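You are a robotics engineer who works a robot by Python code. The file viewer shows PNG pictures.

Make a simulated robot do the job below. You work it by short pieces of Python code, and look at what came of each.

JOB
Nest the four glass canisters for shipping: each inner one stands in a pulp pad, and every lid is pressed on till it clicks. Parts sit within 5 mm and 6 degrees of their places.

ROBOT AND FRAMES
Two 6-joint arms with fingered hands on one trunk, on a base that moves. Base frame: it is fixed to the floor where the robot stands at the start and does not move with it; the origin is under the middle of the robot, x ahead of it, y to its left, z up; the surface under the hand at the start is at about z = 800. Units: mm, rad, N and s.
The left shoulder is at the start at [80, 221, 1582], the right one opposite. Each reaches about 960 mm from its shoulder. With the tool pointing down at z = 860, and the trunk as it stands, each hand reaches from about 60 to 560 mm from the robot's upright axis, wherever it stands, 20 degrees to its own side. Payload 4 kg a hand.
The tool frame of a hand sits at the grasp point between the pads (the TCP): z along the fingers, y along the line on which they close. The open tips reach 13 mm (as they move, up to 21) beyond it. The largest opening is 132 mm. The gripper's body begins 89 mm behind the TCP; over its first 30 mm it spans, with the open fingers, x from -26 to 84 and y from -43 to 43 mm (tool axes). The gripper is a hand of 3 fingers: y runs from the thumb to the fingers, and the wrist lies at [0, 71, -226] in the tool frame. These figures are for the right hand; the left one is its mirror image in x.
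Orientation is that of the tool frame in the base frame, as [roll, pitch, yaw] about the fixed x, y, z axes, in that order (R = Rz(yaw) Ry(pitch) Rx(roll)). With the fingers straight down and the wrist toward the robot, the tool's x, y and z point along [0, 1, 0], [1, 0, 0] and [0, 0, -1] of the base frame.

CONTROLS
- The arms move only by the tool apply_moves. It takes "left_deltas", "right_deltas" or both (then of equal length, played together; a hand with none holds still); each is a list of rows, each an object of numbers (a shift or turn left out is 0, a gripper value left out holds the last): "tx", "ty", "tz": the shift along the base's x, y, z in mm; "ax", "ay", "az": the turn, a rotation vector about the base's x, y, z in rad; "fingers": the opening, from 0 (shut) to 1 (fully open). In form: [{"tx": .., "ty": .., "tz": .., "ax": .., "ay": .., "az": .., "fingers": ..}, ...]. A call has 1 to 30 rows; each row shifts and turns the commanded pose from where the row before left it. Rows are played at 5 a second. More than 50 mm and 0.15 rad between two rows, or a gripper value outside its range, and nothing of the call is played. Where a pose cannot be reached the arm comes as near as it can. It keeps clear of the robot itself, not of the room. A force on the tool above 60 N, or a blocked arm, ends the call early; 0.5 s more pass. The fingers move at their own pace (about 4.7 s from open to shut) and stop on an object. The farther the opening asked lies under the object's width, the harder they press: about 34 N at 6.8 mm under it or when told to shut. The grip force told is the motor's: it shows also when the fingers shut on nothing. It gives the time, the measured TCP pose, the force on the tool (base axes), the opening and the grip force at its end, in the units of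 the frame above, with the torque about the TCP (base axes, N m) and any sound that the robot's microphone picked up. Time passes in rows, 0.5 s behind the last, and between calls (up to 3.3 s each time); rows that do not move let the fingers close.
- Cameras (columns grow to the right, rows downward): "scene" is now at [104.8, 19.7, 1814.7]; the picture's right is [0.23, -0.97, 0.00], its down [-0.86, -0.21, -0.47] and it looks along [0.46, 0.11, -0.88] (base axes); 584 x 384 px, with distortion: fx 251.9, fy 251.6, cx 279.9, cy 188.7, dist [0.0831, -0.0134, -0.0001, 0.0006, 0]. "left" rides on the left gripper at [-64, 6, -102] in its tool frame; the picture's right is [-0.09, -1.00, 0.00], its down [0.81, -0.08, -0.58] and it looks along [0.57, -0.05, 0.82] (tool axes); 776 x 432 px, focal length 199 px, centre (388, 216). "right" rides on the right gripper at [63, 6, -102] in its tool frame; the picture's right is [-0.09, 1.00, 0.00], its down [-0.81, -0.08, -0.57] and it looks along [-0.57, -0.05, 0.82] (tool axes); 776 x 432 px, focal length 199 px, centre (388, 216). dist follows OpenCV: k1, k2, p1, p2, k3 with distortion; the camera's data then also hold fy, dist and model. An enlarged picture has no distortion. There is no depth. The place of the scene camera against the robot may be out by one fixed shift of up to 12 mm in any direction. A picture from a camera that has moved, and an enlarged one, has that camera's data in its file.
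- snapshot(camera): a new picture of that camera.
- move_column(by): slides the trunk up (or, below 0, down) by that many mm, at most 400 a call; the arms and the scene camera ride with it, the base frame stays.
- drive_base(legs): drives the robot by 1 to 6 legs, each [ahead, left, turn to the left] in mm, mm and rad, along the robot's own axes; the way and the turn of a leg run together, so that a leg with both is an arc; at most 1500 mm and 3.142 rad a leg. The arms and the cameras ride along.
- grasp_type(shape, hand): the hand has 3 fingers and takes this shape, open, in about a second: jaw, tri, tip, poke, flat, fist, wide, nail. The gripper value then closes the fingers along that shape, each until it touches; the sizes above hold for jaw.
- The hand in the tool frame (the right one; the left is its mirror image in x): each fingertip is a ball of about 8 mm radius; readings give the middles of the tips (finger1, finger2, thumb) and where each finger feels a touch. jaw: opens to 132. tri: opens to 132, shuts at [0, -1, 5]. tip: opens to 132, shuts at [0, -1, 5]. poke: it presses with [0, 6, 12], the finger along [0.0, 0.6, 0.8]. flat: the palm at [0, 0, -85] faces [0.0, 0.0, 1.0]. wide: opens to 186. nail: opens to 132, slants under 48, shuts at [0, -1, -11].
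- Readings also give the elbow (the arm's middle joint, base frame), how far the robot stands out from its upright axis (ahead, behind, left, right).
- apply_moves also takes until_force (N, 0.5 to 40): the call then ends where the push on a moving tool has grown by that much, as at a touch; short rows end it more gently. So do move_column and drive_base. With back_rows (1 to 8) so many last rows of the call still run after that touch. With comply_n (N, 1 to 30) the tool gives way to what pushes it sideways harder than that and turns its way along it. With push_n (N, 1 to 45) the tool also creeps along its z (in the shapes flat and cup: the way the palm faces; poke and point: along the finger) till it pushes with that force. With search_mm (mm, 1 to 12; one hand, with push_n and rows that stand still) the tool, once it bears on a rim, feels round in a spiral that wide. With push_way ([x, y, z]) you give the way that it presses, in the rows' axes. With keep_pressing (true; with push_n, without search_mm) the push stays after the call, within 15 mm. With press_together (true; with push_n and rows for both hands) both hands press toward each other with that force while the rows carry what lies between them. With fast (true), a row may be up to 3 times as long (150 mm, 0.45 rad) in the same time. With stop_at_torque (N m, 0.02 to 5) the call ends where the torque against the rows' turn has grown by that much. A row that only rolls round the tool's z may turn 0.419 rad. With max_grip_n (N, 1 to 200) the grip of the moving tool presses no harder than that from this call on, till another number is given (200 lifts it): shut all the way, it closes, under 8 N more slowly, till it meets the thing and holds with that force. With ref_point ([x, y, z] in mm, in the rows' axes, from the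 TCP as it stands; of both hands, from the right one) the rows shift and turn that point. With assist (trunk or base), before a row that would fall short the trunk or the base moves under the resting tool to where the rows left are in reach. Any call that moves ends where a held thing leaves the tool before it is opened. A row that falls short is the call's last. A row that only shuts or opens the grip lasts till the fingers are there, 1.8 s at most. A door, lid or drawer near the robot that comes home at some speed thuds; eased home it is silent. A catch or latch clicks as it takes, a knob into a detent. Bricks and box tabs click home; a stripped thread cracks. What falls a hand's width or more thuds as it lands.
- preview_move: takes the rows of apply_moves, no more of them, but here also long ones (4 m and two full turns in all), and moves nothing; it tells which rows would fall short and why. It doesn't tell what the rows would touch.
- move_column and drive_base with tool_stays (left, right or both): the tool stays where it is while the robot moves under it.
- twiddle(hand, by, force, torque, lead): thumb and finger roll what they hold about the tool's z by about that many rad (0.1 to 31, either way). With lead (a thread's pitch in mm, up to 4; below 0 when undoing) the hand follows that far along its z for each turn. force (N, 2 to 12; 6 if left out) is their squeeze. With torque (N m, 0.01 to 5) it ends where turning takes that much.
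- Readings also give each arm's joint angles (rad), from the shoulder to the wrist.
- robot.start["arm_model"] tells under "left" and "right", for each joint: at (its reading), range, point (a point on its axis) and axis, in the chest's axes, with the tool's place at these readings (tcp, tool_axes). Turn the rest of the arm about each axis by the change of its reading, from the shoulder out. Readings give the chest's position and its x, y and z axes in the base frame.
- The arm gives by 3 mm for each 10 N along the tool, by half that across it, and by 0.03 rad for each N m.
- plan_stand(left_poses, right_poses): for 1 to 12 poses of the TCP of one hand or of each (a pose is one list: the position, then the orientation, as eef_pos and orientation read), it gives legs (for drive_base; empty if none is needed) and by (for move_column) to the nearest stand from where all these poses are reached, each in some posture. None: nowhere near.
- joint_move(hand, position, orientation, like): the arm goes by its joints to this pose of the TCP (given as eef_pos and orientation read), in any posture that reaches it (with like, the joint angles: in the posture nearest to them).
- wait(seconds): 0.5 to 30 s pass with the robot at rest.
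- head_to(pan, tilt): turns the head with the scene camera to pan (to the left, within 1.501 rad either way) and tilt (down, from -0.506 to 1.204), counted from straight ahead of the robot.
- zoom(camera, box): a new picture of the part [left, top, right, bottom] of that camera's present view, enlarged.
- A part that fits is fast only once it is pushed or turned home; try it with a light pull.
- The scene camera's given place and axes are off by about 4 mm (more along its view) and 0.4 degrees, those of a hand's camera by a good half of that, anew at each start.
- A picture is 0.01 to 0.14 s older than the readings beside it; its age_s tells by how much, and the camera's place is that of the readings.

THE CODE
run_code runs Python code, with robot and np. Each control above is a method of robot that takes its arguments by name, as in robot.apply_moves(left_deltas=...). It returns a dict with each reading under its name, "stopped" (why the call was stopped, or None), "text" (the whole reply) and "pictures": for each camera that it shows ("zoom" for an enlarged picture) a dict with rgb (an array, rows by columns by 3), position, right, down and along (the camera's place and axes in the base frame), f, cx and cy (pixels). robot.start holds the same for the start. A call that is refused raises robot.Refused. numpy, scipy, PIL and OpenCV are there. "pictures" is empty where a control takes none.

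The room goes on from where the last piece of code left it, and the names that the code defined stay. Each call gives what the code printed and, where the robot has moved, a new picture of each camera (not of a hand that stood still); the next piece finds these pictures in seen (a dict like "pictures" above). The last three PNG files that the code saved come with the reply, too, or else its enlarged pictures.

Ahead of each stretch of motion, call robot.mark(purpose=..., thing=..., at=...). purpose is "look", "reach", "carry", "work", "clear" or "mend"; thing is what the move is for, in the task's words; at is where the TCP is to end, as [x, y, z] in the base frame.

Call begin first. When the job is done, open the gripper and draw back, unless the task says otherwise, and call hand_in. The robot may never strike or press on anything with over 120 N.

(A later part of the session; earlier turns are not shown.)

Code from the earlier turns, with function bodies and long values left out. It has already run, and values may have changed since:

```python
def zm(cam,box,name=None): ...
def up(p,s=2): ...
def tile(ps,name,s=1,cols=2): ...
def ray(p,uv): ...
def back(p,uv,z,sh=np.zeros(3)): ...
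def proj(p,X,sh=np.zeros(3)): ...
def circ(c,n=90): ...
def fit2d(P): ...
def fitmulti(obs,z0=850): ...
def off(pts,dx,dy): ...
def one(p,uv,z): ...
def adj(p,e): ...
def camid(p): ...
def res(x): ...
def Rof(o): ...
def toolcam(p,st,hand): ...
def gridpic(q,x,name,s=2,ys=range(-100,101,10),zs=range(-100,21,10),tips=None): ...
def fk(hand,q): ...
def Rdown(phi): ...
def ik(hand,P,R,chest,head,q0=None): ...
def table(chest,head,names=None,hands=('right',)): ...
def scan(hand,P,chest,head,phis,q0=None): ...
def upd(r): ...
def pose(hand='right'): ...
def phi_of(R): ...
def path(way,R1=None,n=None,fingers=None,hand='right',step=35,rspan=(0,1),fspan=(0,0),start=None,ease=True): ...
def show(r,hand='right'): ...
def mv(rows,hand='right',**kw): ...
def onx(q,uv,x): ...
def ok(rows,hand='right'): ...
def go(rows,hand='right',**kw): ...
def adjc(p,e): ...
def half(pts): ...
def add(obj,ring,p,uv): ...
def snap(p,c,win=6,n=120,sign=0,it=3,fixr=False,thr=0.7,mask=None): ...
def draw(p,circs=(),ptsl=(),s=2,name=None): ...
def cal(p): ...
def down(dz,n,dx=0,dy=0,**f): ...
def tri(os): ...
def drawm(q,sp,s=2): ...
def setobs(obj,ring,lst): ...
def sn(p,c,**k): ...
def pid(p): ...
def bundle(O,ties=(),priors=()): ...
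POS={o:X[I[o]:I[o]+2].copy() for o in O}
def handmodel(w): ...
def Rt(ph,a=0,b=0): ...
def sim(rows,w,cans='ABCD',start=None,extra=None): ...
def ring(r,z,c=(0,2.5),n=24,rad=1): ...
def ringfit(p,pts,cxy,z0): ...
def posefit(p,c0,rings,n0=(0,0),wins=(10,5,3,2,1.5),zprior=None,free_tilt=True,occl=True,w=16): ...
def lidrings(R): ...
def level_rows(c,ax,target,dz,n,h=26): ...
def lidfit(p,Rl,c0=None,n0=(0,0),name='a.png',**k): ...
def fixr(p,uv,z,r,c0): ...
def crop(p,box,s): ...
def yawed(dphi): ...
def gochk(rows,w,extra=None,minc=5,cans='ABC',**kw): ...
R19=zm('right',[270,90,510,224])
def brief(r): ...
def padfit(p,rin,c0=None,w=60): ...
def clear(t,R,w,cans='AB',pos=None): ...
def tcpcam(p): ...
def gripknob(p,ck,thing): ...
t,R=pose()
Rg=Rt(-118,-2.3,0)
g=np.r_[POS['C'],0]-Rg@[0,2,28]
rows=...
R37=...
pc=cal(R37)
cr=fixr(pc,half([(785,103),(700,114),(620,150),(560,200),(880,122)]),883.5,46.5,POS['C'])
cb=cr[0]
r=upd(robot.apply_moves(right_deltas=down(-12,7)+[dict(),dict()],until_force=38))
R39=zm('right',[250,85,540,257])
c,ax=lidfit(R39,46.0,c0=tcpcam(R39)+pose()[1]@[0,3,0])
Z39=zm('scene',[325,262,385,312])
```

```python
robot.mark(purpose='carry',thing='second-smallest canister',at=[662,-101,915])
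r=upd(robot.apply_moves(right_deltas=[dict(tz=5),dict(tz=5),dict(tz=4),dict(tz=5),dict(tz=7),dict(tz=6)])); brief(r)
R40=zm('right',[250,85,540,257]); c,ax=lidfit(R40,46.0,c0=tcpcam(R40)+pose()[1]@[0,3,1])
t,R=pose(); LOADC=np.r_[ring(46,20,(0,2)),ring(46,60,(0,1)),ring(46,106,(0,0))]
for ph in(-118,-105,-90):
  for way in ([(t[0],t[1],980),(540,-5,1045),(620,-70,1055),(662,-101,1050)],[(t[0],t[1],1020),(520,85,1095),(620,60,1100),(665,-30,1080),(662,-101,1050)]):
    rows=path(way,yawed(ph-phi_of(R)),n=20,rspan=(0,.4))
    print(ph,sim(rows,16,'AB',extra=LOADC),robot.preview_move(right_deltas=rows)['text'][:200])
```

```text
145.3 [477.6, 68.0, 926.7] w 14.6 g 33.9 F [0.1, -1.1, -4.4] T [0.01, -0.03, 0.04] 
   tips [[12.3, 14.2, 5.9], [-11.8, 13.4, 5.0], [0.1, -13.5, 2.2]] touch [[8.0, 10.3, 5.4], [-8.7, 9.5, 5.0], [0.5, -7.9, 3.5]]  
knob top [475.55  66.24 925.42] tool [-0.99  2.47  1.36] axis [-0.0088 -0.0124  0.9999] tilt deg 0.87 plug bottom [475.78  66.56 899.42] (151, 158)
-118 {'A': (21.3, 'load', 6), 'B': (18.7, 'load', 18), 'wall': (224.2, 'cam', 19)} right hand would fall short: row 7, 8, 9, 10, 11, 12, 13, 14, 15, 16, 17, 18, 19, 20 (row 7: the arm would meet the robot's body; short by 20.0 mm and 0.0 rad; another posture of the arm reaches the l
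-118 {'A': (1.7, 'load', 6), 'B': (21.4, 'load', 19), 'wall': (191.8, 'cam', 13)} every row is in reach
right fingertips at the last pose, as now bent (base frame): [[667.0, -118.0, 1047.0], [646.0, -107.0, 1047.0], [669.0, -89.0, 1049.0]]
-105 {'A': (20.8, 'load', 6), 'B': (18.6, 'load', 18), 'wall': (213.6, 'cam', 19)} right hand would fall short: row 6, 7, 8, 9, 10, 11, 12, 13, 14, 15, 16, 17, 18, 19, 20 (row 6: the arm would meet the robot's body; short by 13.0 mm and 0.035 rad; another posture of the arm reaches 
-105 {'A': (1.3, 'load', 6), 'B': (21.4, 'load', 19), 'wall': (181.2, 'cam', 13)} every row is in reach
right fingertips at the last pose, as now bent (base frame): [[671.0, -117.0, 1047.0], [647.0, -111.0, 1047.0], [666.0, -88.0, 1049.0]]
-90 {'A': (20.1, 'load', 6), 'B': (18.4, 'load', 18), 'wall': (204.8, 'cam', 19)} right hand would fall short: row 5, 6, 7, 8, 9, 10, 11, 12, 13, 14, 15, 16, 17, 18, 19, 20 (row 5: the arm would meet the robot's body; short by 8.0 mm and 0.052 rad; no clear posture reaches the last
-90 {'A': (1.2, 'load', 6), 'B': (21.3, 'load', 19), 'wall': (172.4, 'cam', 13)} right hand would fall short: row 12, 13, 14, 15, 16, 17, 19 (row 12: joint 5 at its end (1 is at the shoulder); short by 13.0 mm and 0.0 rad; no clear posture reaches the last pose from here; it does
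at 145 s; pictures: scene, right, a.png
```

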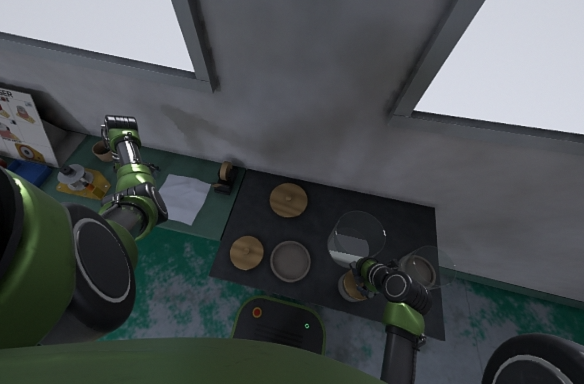

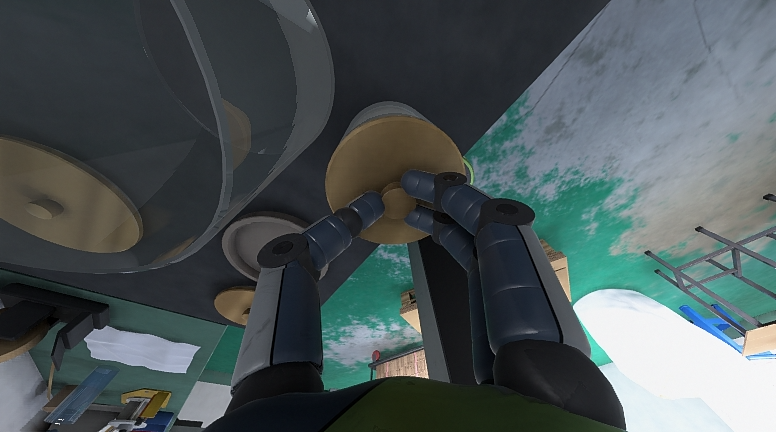

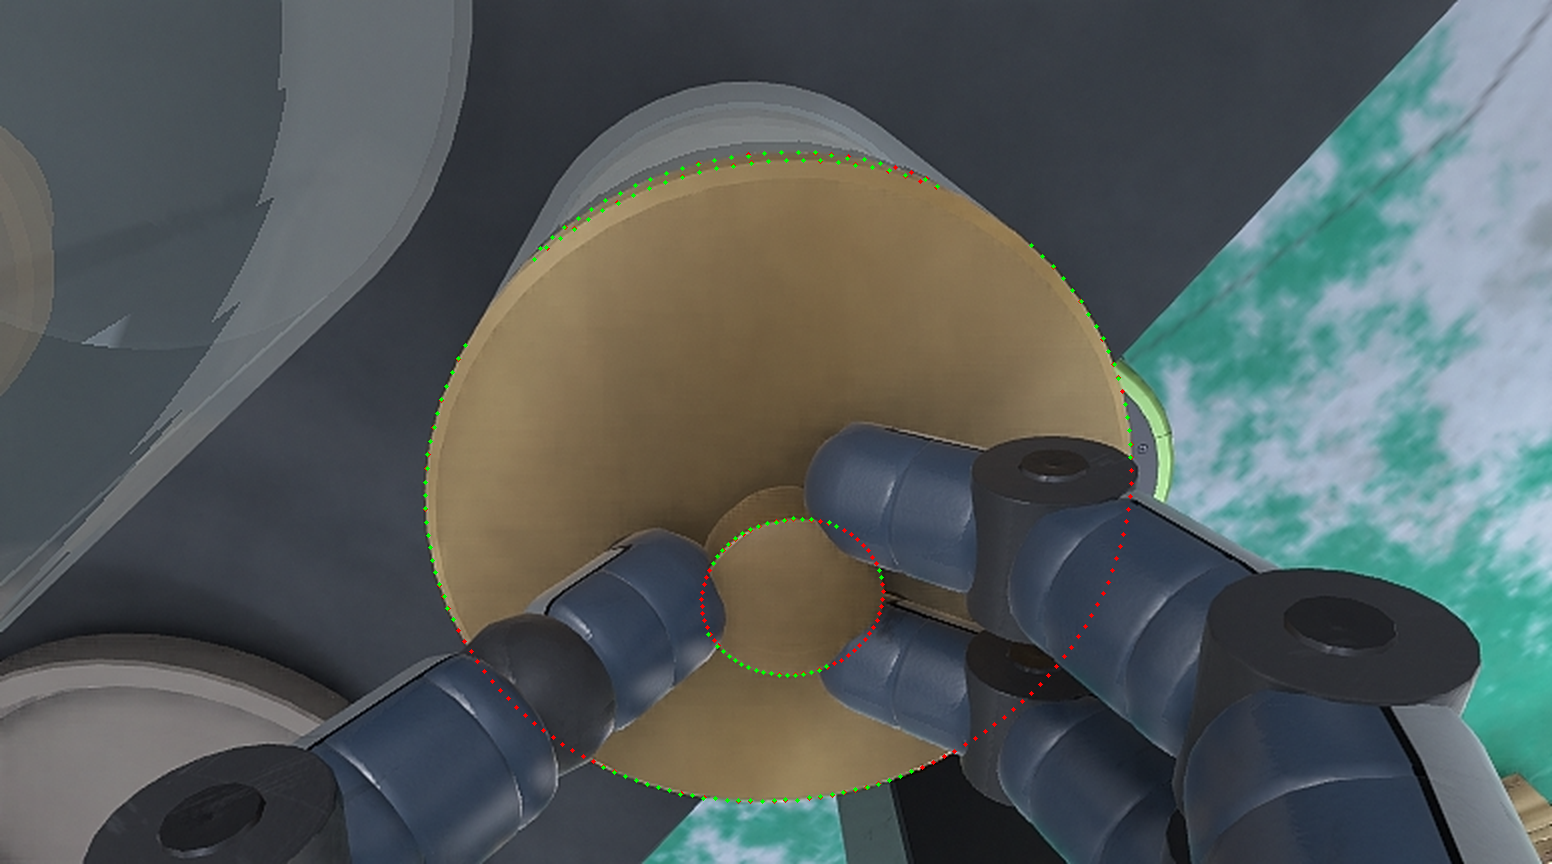

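```python
way=[(t[0],t[1],1000),(t[0]+2,t[1]+2,1070),(520,80,1102),(610,50,1104),(655,-40,1090),(662,-101,1050)]
rows=path(way,yawed(-115-phi_of(R)),n=24,rspan=(0,.5))
robot.mark(purpose='carry',thing='second-smallest canister',at=[662,-101,915])
r=gochk(rows,16,extra=LOADC,cans='AB',minc=10)
if r:
    R41=zm('right',[250,70,540,250]); c,ax=lidfit(R41,46.0,c0=tcpcam(R41)+pose()[1]@[0,3,1])
    Z41=zm('scene',[390,228,480,298]); draw(Z41,name='b.png')
```

```text
{'A': (15.4, 'load', 9), 'B': (22.4, 'load', 23), 'wall': (204.7, 'cam', 16)}
stopped: None
  eef_pos [662.2, -99.4, 1051.4]
  orientation [3.104, -0.003, -0.439]
  contact_force [0.3, -0.5, -3.6]
  torque [-0.03, 0.01, -0.01]
  width 14.5
  grasp_force 33.9
  fingertips [[12.3, 14.2, 5.9], [-11.8, 13.4, 5.0], [0.1, -13.5, 2.2]]
  joint angles [0.752, 0.021, 0.0, 2.023, 0.71, -1.908, 1.904]
  * right_touch [[8.4, 9.7, 5.3], [-8.4, 9.5, 4.7], [1.3, -7.7, 3.2]]
  * right joints allow a turn about the tool's z of [1.222, -0.175]
knob top [ 660.6  -103.75 1049.05] tool [0.39 4.52 2.52] axis [-0.008  -0.0175  0.9998] tilt deg 1.1 plug bottom [ 660.8  -103.29 1023.05] (148, 160)
at 151 s; pictures: scene, right, a.png, b.png
```

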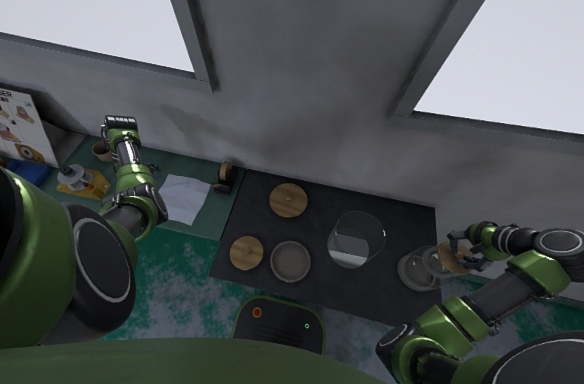

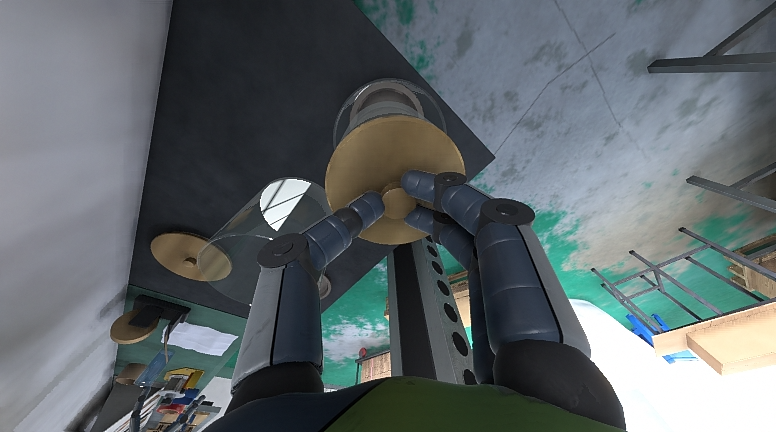

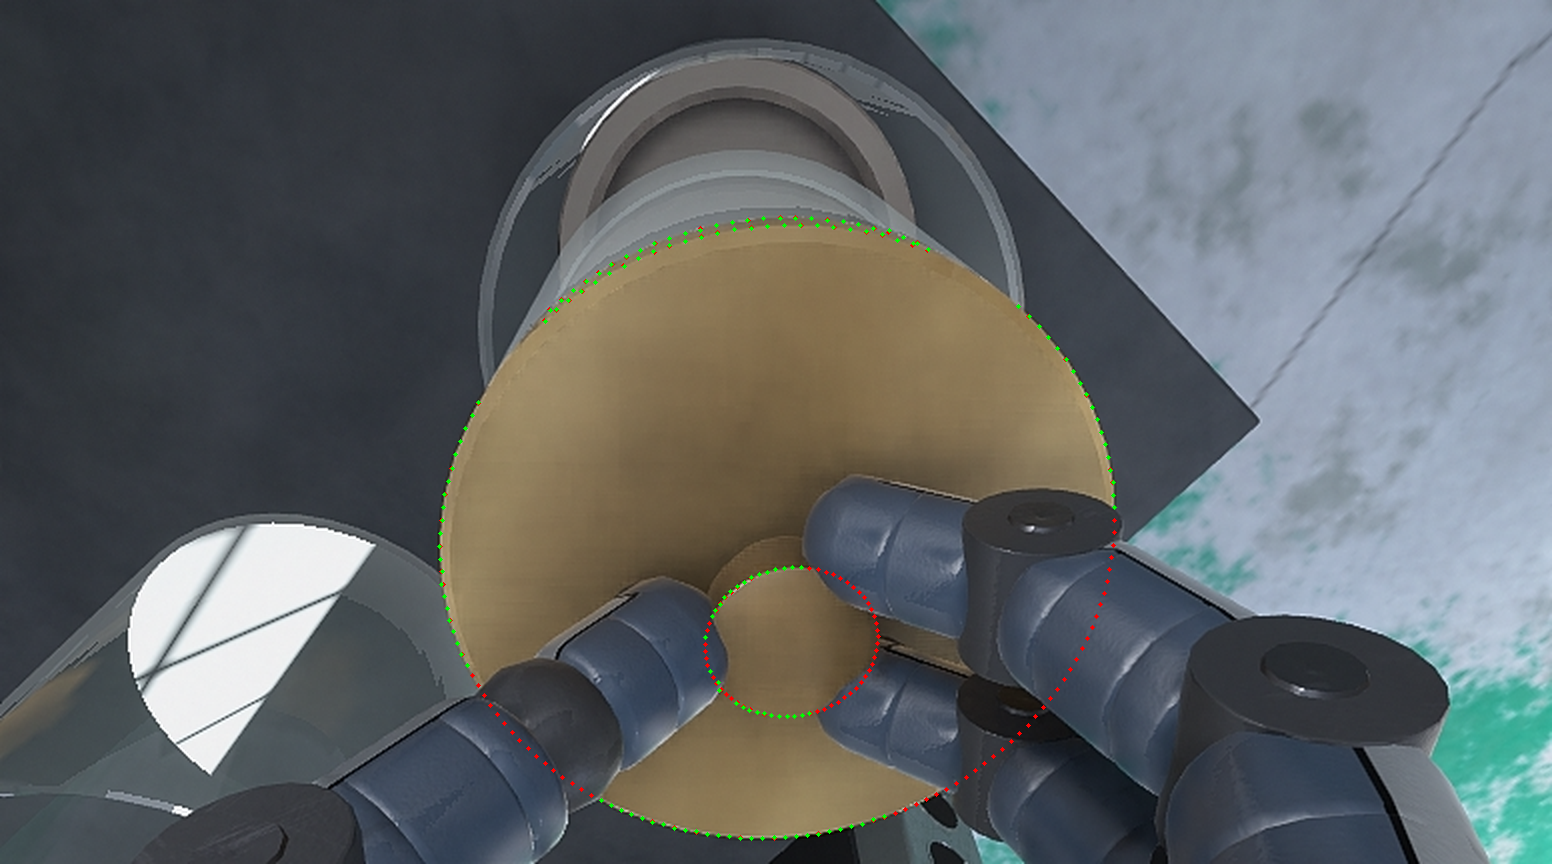

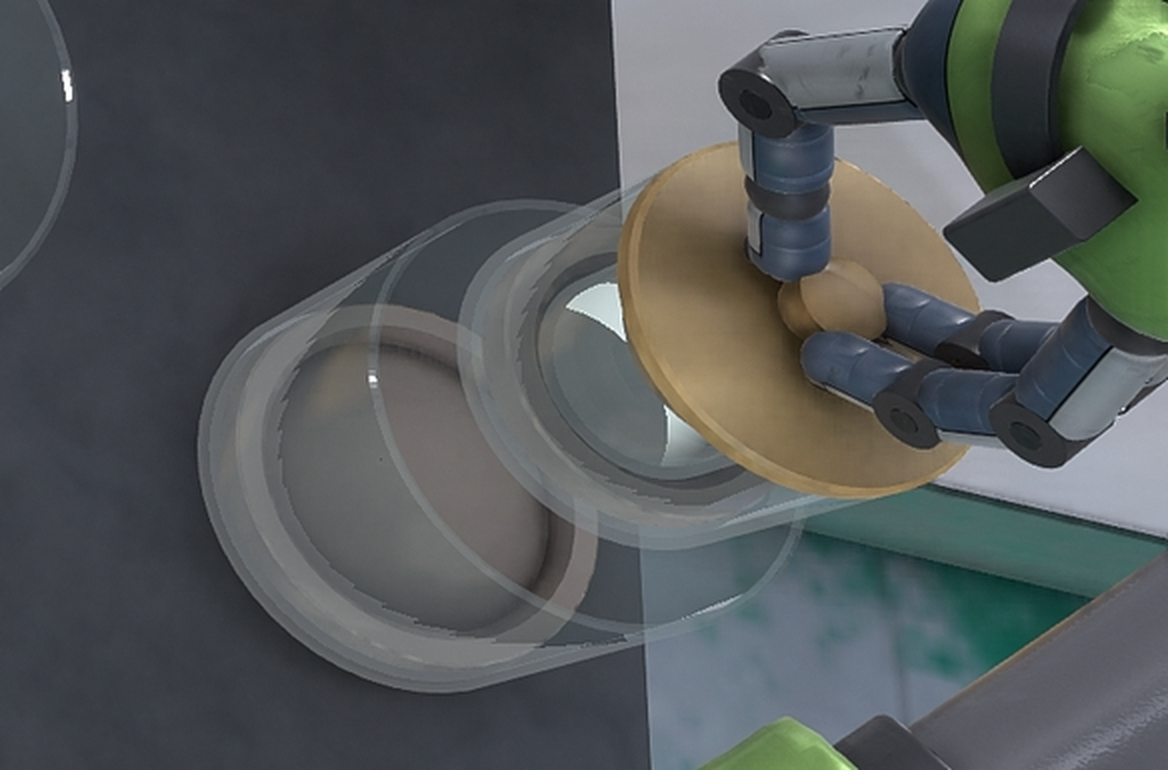

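```python
pc=cal(R41)
cb=fixr(pc,half([(755,150),(680,161),(615,195),(575,237),(830,163),(880,192)]),c[2]-103.5,46.0,POS['B']); print('C base',cb,(c-103.5*ax))
cp=fixr(pc,half([(735,86),(670,99),(620,140),(592,195),(800,99),(850,137),(880,187)]),819,49.8,POS['B']); print('pad',cp)
print('Brim',fixr(pc,half([(750,38),(650,57),(560,122),(495,225),(478,320),(850,55),(940,115),(1000,200),(1024,290)]),924.5,62.9,POS['B']))
b0=(c-104*ax)[:2]; d=cp[0]-cb[0]; print(d)
if np.linalg.norm(d)<6:
    r=gochk(level_rows(c,ax,b0+d,-40,4,h=104)+down(-60,4)+down(-17,2),16,extra=LOADC,cans='AB')
    R42=zm('right',[250,70,540,250]); c,ax=lidfit(R42,46.0,c0=tcpcam(R42)+pose()[1]@[0,3,1])
    Z42=zm('scene',[390,238,460,298]); draw(Z42,name='b.png')
```

```text
C base (array([ 661.23, -102.94]), np.float64(0.16)) [ 661.421  -101.9331  945.5693]
pad (array([ 662.24, -105.58]), np.float64(0.28))
Brim (array([ 660.43, -104.76]), np.float64(0.16))
[ 1.01 -2.64]
{'A': (119.1, 't2', 9), 'B': (11.4, 'load', 3), 'wall': (217.5, 'cam', 3)}
stopped: None
  eef_pos [664.4, -99.8, 933.8]
  orientation [3.091, -0.007, -0.44]
  contact_force [-0.6, -0.5, -4.6]
  torque [0.01, -0.01, 0.02]
  width 14.5
  grasp_force 33.8
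  fingertips [[12.3, 14.2, 5.9], [-11.8, 13.4, 5.0], [0.1, -13.5, 2.2]]
  joint angles [0.742, -0.03, 0.0, 1.735, 0.651, -1.639, 1.691]
  * right_touch [[8.2, 9.5, 5.2], [-8.2, 10.2, 4.8], [0.7, -7.8, 4.3]]
  * right joints allow a turn about the tool's z of [1.222, -0.524]
knob top [ 663.6  -103.35  932.83] tool [0.78 3.5  1.16] axis [-0.0044 -0.0081  1.    ] tilt deg 0.53 plug bottom [ 663.71 -103.14  906.83] (149, 156)
at 153 s; pictures: scene, right, a.png, b.png
```

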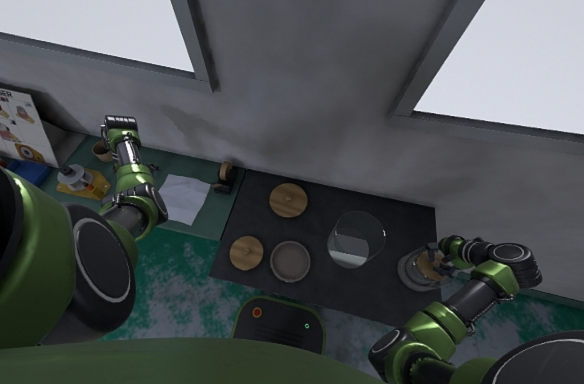

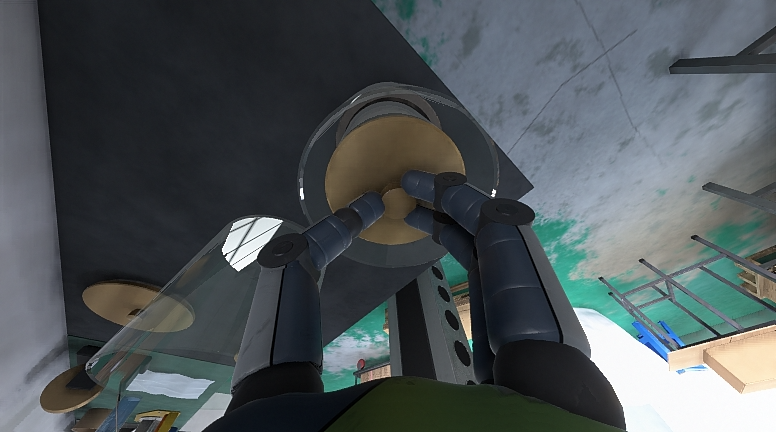

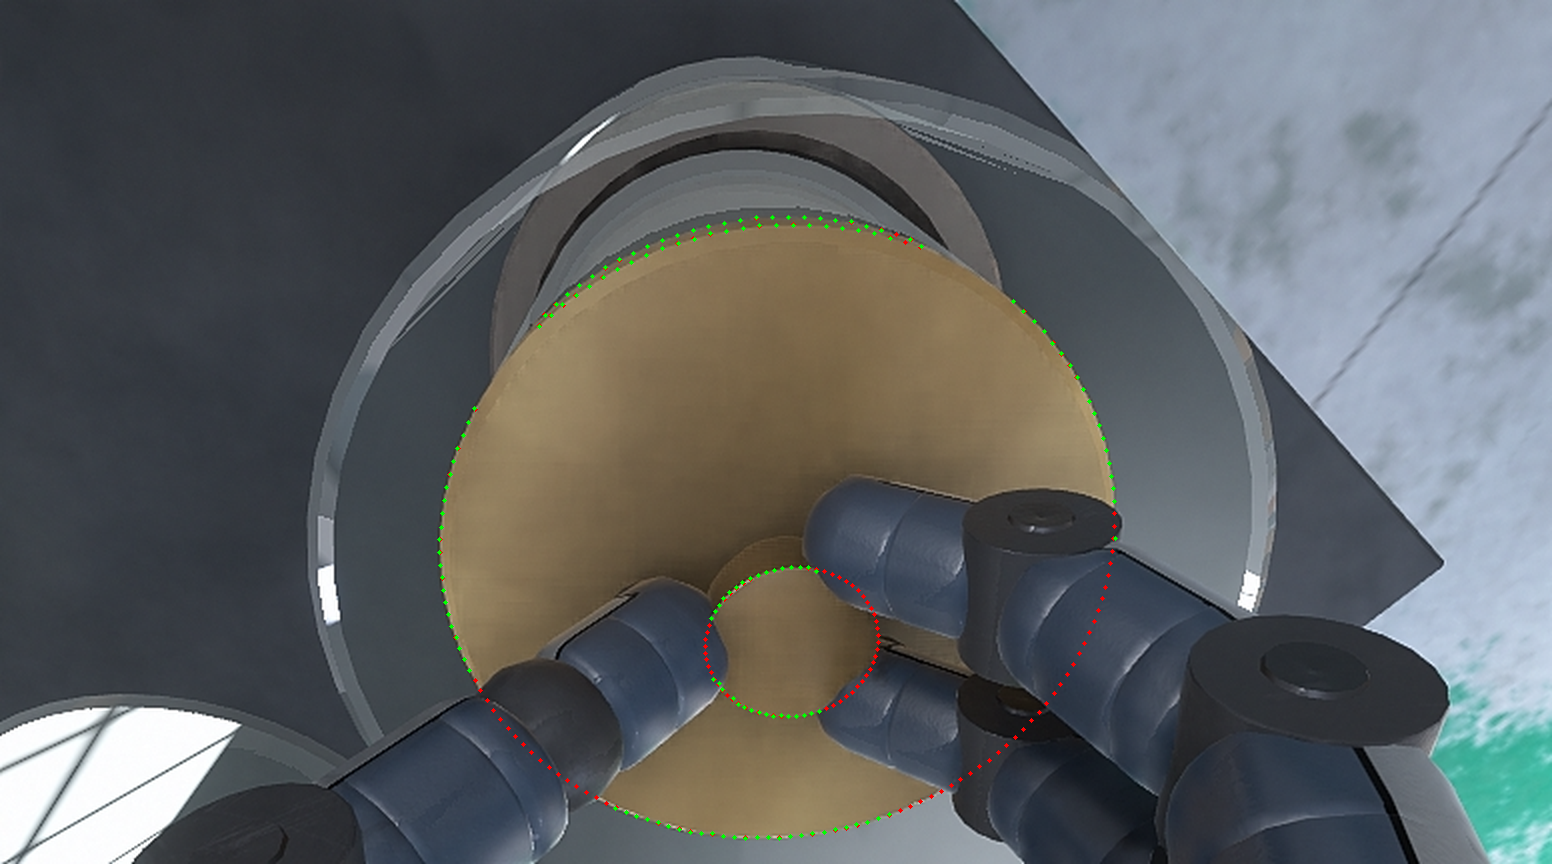

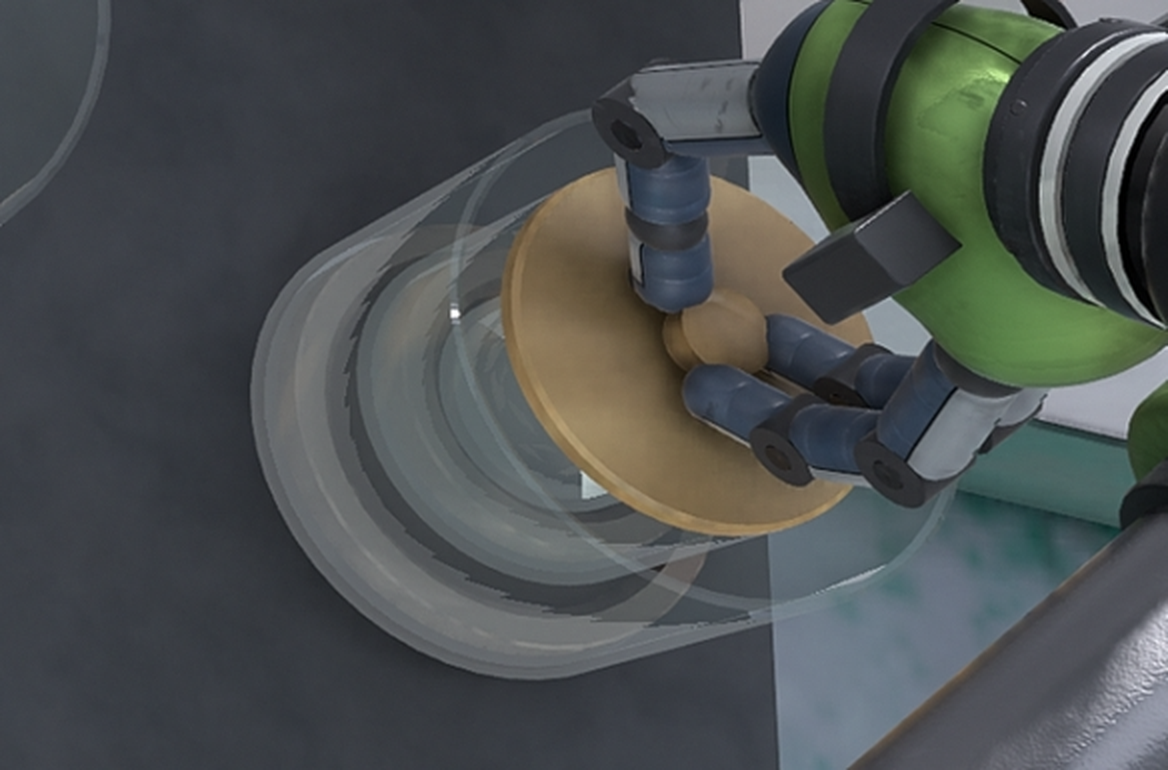

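```python
pc=cal(R42)
cb=fixr(pc,half([(755,150),(680,161),(615,195),(575,237),(830,163),(880,192)]),c[2]-103.5,46.0,POS['B']); print('C base',cb,(c-103.5*ax))
cp=fixr(pc,half([(750,131),(670,142),(600,187),(555,250),(840,149),(900,190),(945,243)]),819,49.8,POS['B']); print('pad',cp)
cB=fixr(pc,half([(307,540),(335,370),(405,268),(525,163),(330,700),(860,72),(1000,110),(1120,190),(1230,318),(1276,480)]),924.5,62.9,POS['B']); print('Brim',cB)
d=cB[0]+[-0.5,0.4]-cb[0]; print(d)
if np.linalg.norm(d)<5:
    r=go(down(-8,3,float(d[0]),float(d[1]))+down(-17,11),until_force=7)
    R43=zm('right',[250,70,540,250]); c,ax=lidfit(R43,46.0,c0=tcpcam(R43)+pose()[1]@[0,3,1])
    Z43=zm('scene',[390,238,460,298]); draw(Z43,name='b.png')
```

```text
C base (array([ 663.67, -103.6 ]), np.float64(0.16)) [ 664.0538 -102.5165  829.3306]
pad (array([ 661.99, -103.65]), np.float64(0.33))
Brim (array([ 660.62, -102.6 ]), np.float64(0.59))
[-3.55  1.4 ]
stopped: stopped in row 14 (right hand): the force on the tool changed by as much as was asked; the commanded pose now lies on the row's line, as far along as the tool got
  eef_pos [661.9, -97.7, 915.6]
  orientation [3.091, -0.005, -0.44]
  contact_force [-1.3, 0.5, -1.4]
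  torque [-0.03, 0.01, 0.01]
  width 14.5
  grasp_force 34.1
  fingertips [[12.3, 14.2, 5.9], [-11.8, 13.4, 5.0], [0.1, -13.5, 2.2]]
  joint angles [0.74, -0.038, 0.0, 1.689, 0.649, -1.593, 1.662]
  * right_touch [[7.6, 10.0, 5.0], [-8.1, 9.8, 5.6], [0.3, -7.8, 4.2]]
  * right joints allow a turn about the tool's z of [1.222, -0.698]
  * stopped in row 14 (right hand) the force on the tool changed by as much as was asked; the commanded pose now lies on the row's line, as far along as the tool got
knob top [ 660.62 -101.04  914.08] tool [0.26 3.49 1.7 ] axis [ 0.0008 -0.0037  1.    ] tilt deg 0.21 plug bottom [ 660.6  -100.95  888.08] (150, 157)
at 157 s; pictures: scene, right, a.png, b.png
```

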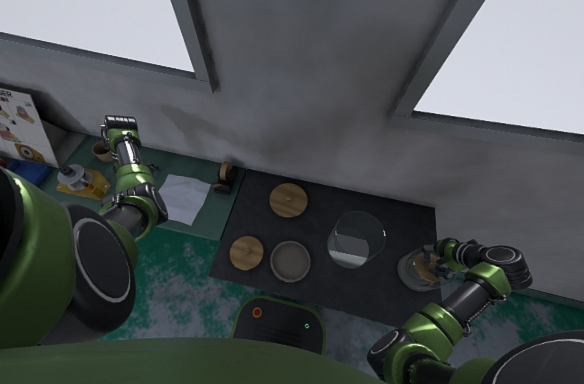

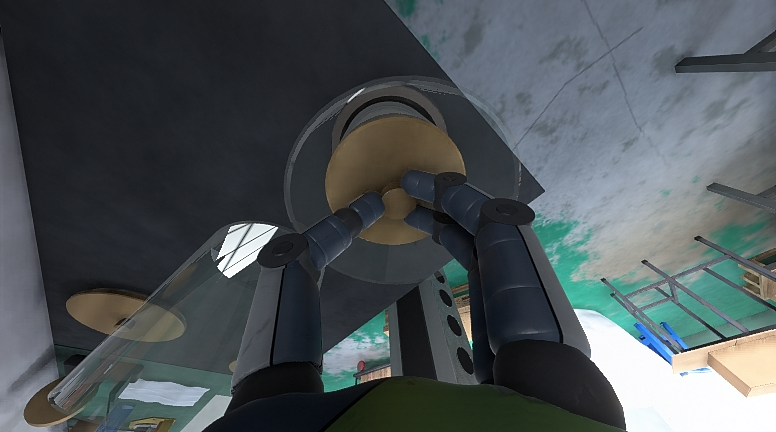

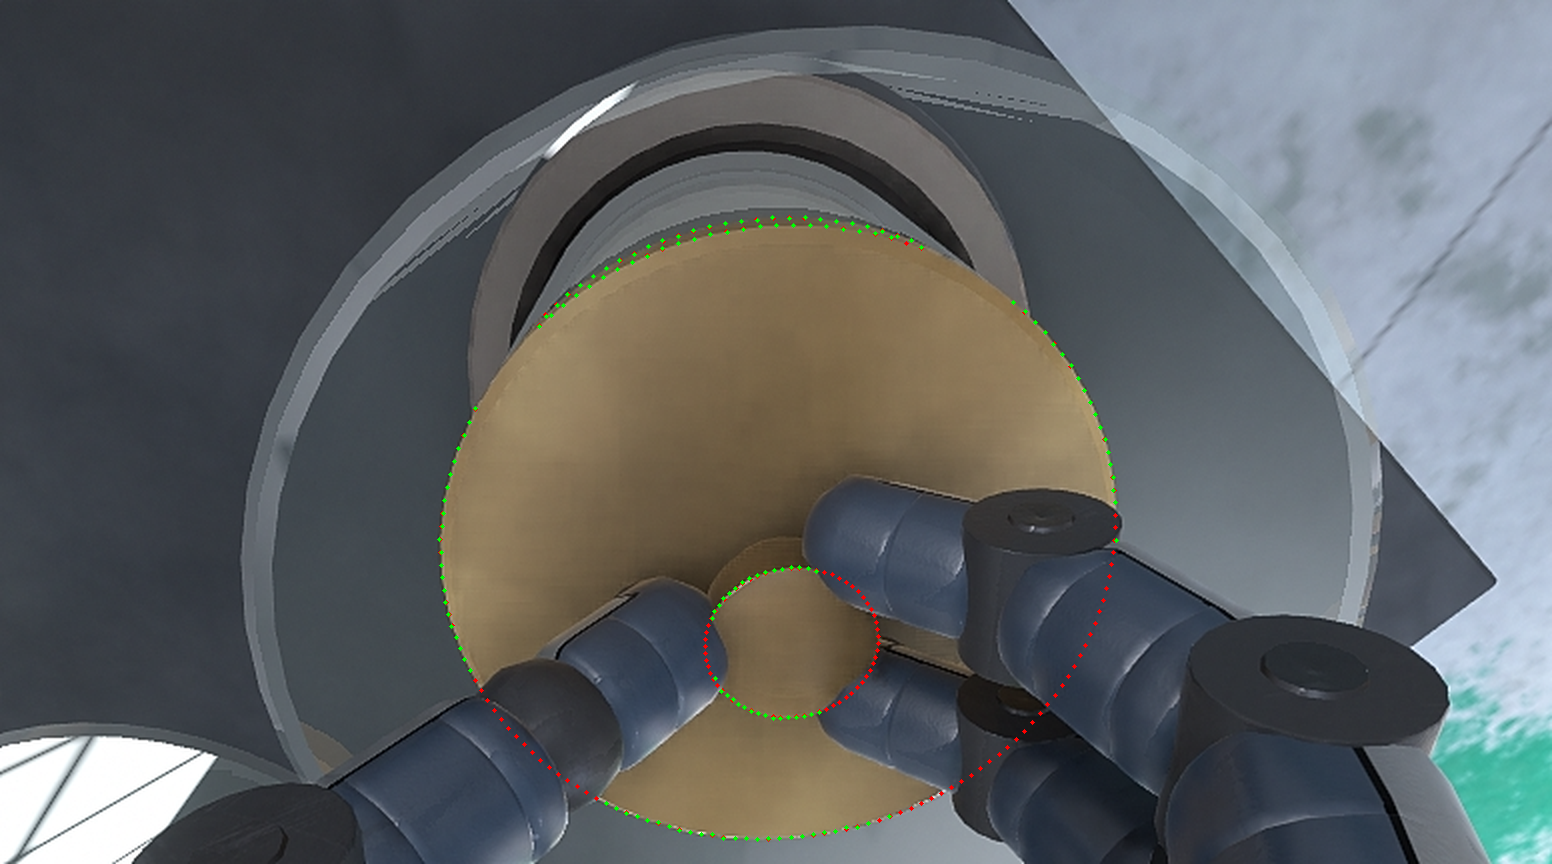

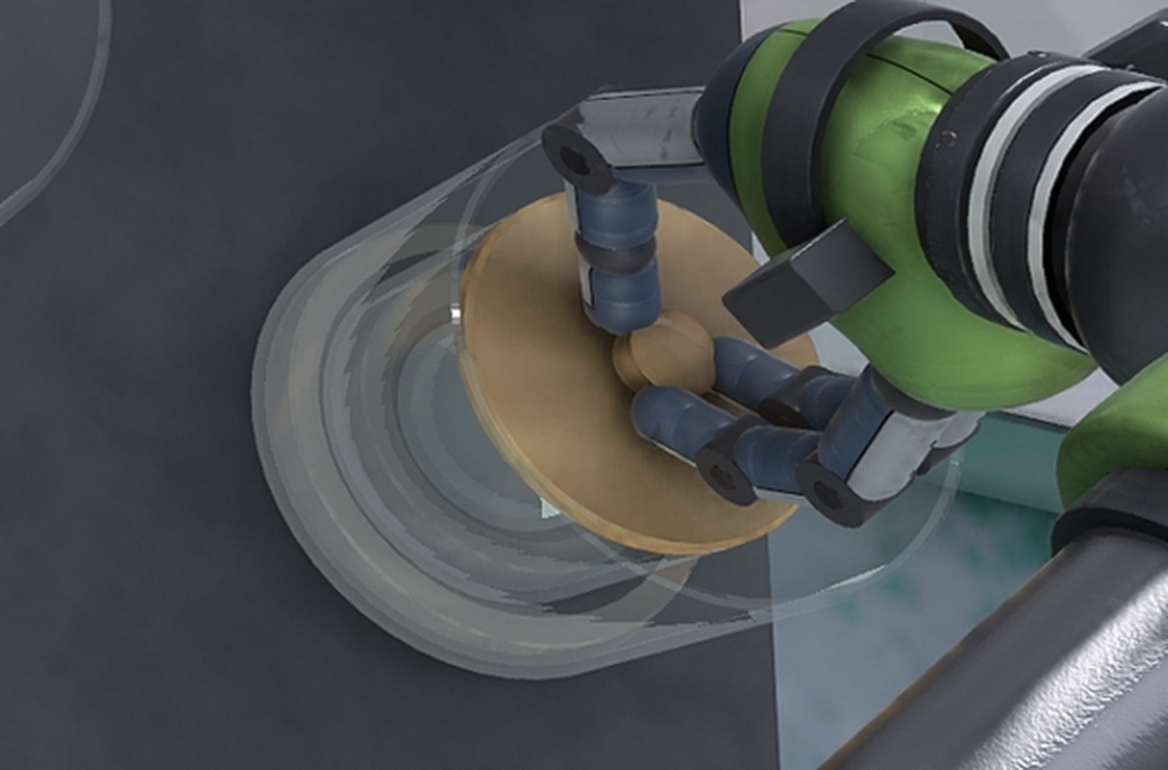

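```python
t,R=pose(); y=R[:,1]
robot.mark(purpose='clear',thing='second-smallest canister',at=[float(t[0]),float(t[1]),958])
r=upd(robot.apply_moves(right_deltas=[dict(fingers=0.24),dict(tz=6),dict(tz=15),dict(tz=21)])); brief(r)
R44=zm('right',[250,65,540,245]); c,ax=lidfit(R44,46.0,c0=np.array([660.6,-101.5,914.]),w=32)
Rg=Rt(-115,-0.5,0); g=np.r_[POS['PB'],0]
rows=path([(650,-50,995),(585,100,1005),(490,235,985),(g[0]+6,g[1]-6,910),(g[0],g[1],850)],Rg,n=20,fingers=1.0,rspan=(0,.5))
robot.mark(purpose='reach',thing='largest pulp pad',at=[float(g[0]),float(g[1]),815])
r=gochk(rows,110,cans='AB')
if r:
    r=upd(robot.grasp_type(shape='wide',hand='right')); brief(r)
    R45=zm('right',[200,50,580,280]); cP,axP,e,m=padfit(R45,66.6,c0=np.r_[POS['PB'],814.5],w=132); draw(R45,[],[m,e],name='b.png')
    Z45=zm('scene',[390,238,460,298]); draw(Z45,name='c.png')
```

```text
159.0 [660.7, -98.6, 957.2] w 33.4 g 0.1 F [-0.4, -0.6, 0.8] T [-0.01, 0.01, -0.02] 
   tips [[11.3, 23.3, 5.0], [-11.4, 24.5, 5.1], [0.5, -25.0, 3.6]] touch None  
knob top [ 659.99 -101.25  912.43] tool [ 0.21  0.16 44.85] axis [-0.0017  0.003   1.    ] tilt deg 0.2 plug bottom [ 660.04 -101.32  886.43] (186, 204)
{'A': (21.5, 't2', 5), 'B': (22.7, 't2', 0), 'wall': (213.4, 'cam', 3)}
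PREVIEW right hand would fall short: row 16, 17 (row 16: joint 6 at its end (1 is at the shoulder); short by 11.0 mm and 0.017 rad; no clear posture reaches the last pose from here; it does with the base 100.0 mm ahead and 0.0 to the left; it does with the tool turned by [0.087, -0.244, 0.0] rad about the base axes; with assist the robot looks for a place from which the rows are in reach)
right fingertips at the last pose, as now bent (base frame): [[438.0, 265.0, 845.0], [416.0, 275.0, 845.0], [448.0, 314.0, 845.0]]
at 159 s; pictures: scene, right, a.png
```

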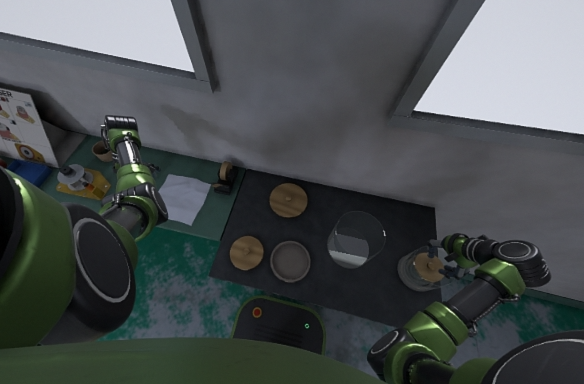

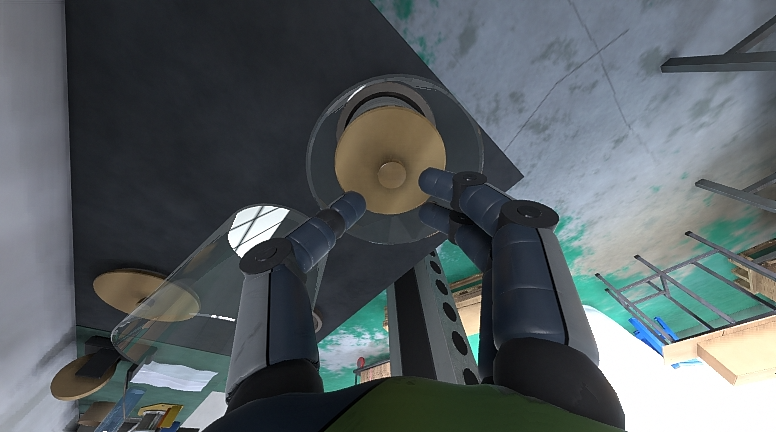

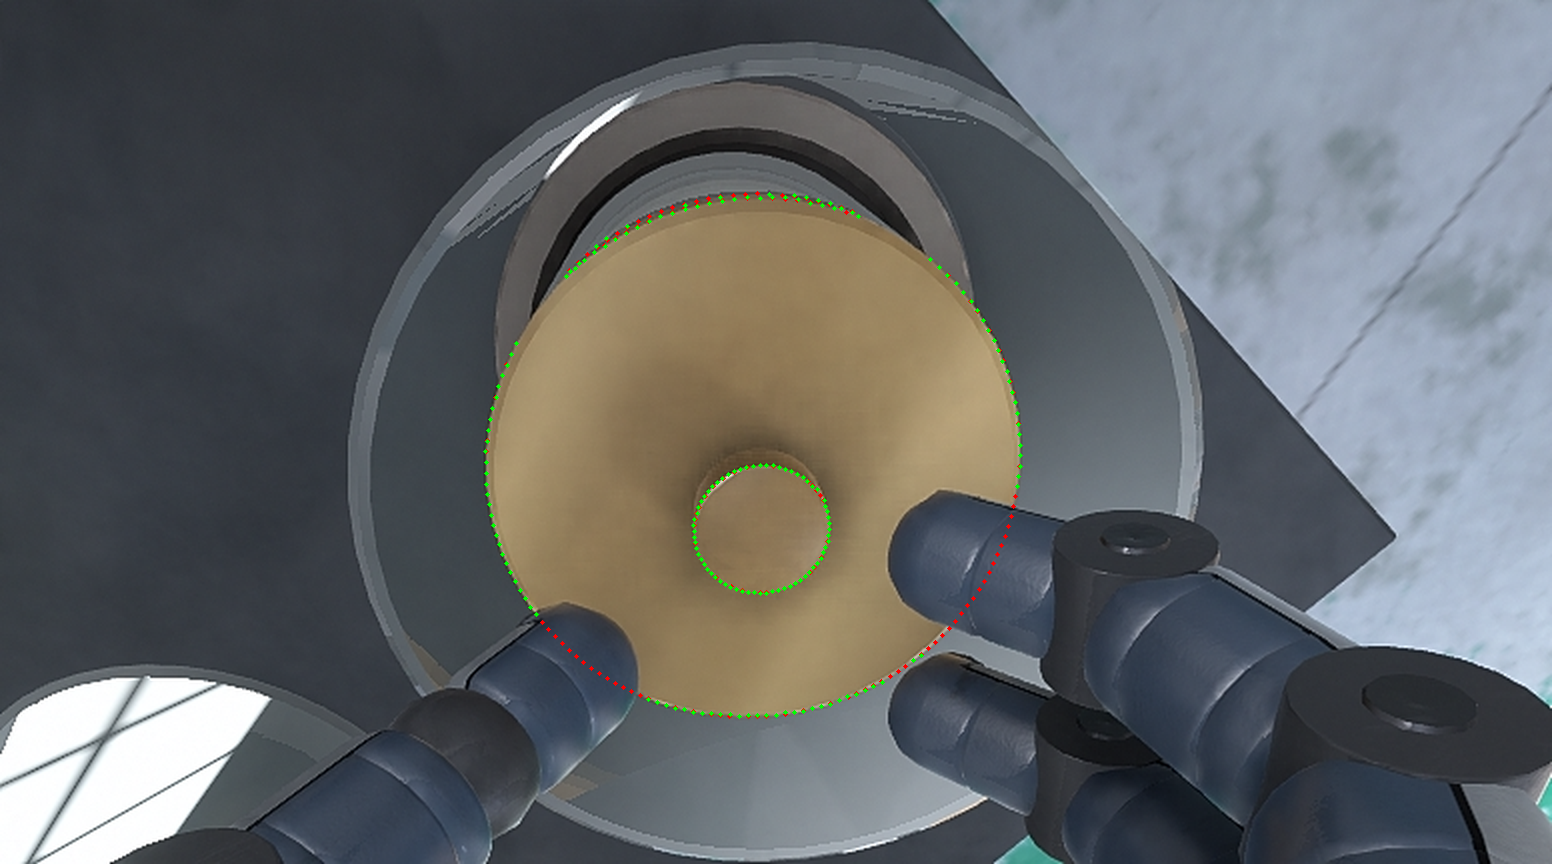

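```python
pts_=half([(348,470),(375,320),(450,195),(580,92),(800,42),(980,80),(1110,200),(1185,320),(1202,440),(385,640),(560,812),(750,861),(960,818)])
for z in(923,924.5): print('Brim',one(cal(R44),pts_,z))
print('pad',fixr(cal(R44),half([(735,127),(640,150),(570,210),(533,300),(830,148),(890,198),(922,245)]),818,49.8,POS['B']))
Rg=Rt(-95,-0.5,0); g=np.r_[POS['PB'],0]
rows=path([(650,-50,995),(585,100,1005),(490,235,985),(g[0]+6,g[1]-6,910),(g[0],g[1],850)],Rg,n=20,fingers=1.0,rspan=(0.1,.7))
robot.mark(purpose='reach',thing='largest pulp pad',at=[float(g[0]),float(g[1]),815])
r=gochk(rows,110,cans='AB')
if r:
    r=upd(robot.grasp_type(shape='wide',hand='right')); brief(r)
    R45=zm('right',[200,50,580,280]); cP,axP,e,m=padfit(R45,66.6,c0=np.r_[POS['PB'],814.5],w=132); draw(R45,[],[m,e],name='b.png')
    Z45=zm('scene',[390,238,460,298]); draw(Z45,name='c.png')
```

```text
Brim (array([ 659.7, -103.6,  923. ,   63.3]), np.float64(0.48))
Brim (array([ 660.3, -103.8,  924.5,   62.6]), np.float64(0.47))
pad (array([ 661.01, -102.91]), np.float64(0.2))
{'A': (16.8, 'f3', 11), 'B': (22.6, 't2', 0), 'wall': (209.3, 'cam', 4)}
stopped: None
  eef_pos [438.4, 292.3, 849.6]
  orientation [3.134, -0.003, -0.089]
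  contact_force [-0.4, -0.1, -2.0]
  torque [0.05, -0.04, 0.0]
  width 131.1
  grasp_force 0.1
  fingertips [[12.1, 73.9, 5.0], [-11.3, 73.9, 5.2], [-0.5, -74.8, 4.1]]
  joint angles [-0.688, -0.26, 0.0, 1.698, 0.372, -0.824, 2.538]
  * right joints allow a turn about the tool's z of [0.175, -2.094]
164.6 [438.4, 292.2, 849.8] w 186.1 g 0.1 F [-0.7, -0.3, -0.2] T [0.0, -0.01, 0.03] 
   tips [[11.9, 102.4, -11.3], [-12.6, 102.7, -12.7], [-0.4, -103.5, -13.7]] touch None  
pad top [437.   292.73 814.48] tool [-1.55 -0.6  35.31] axis [ 0.002 -0.002  1.   ] (394, 431)
at 165 s; pictures: scene, right, b.png, c.png
```

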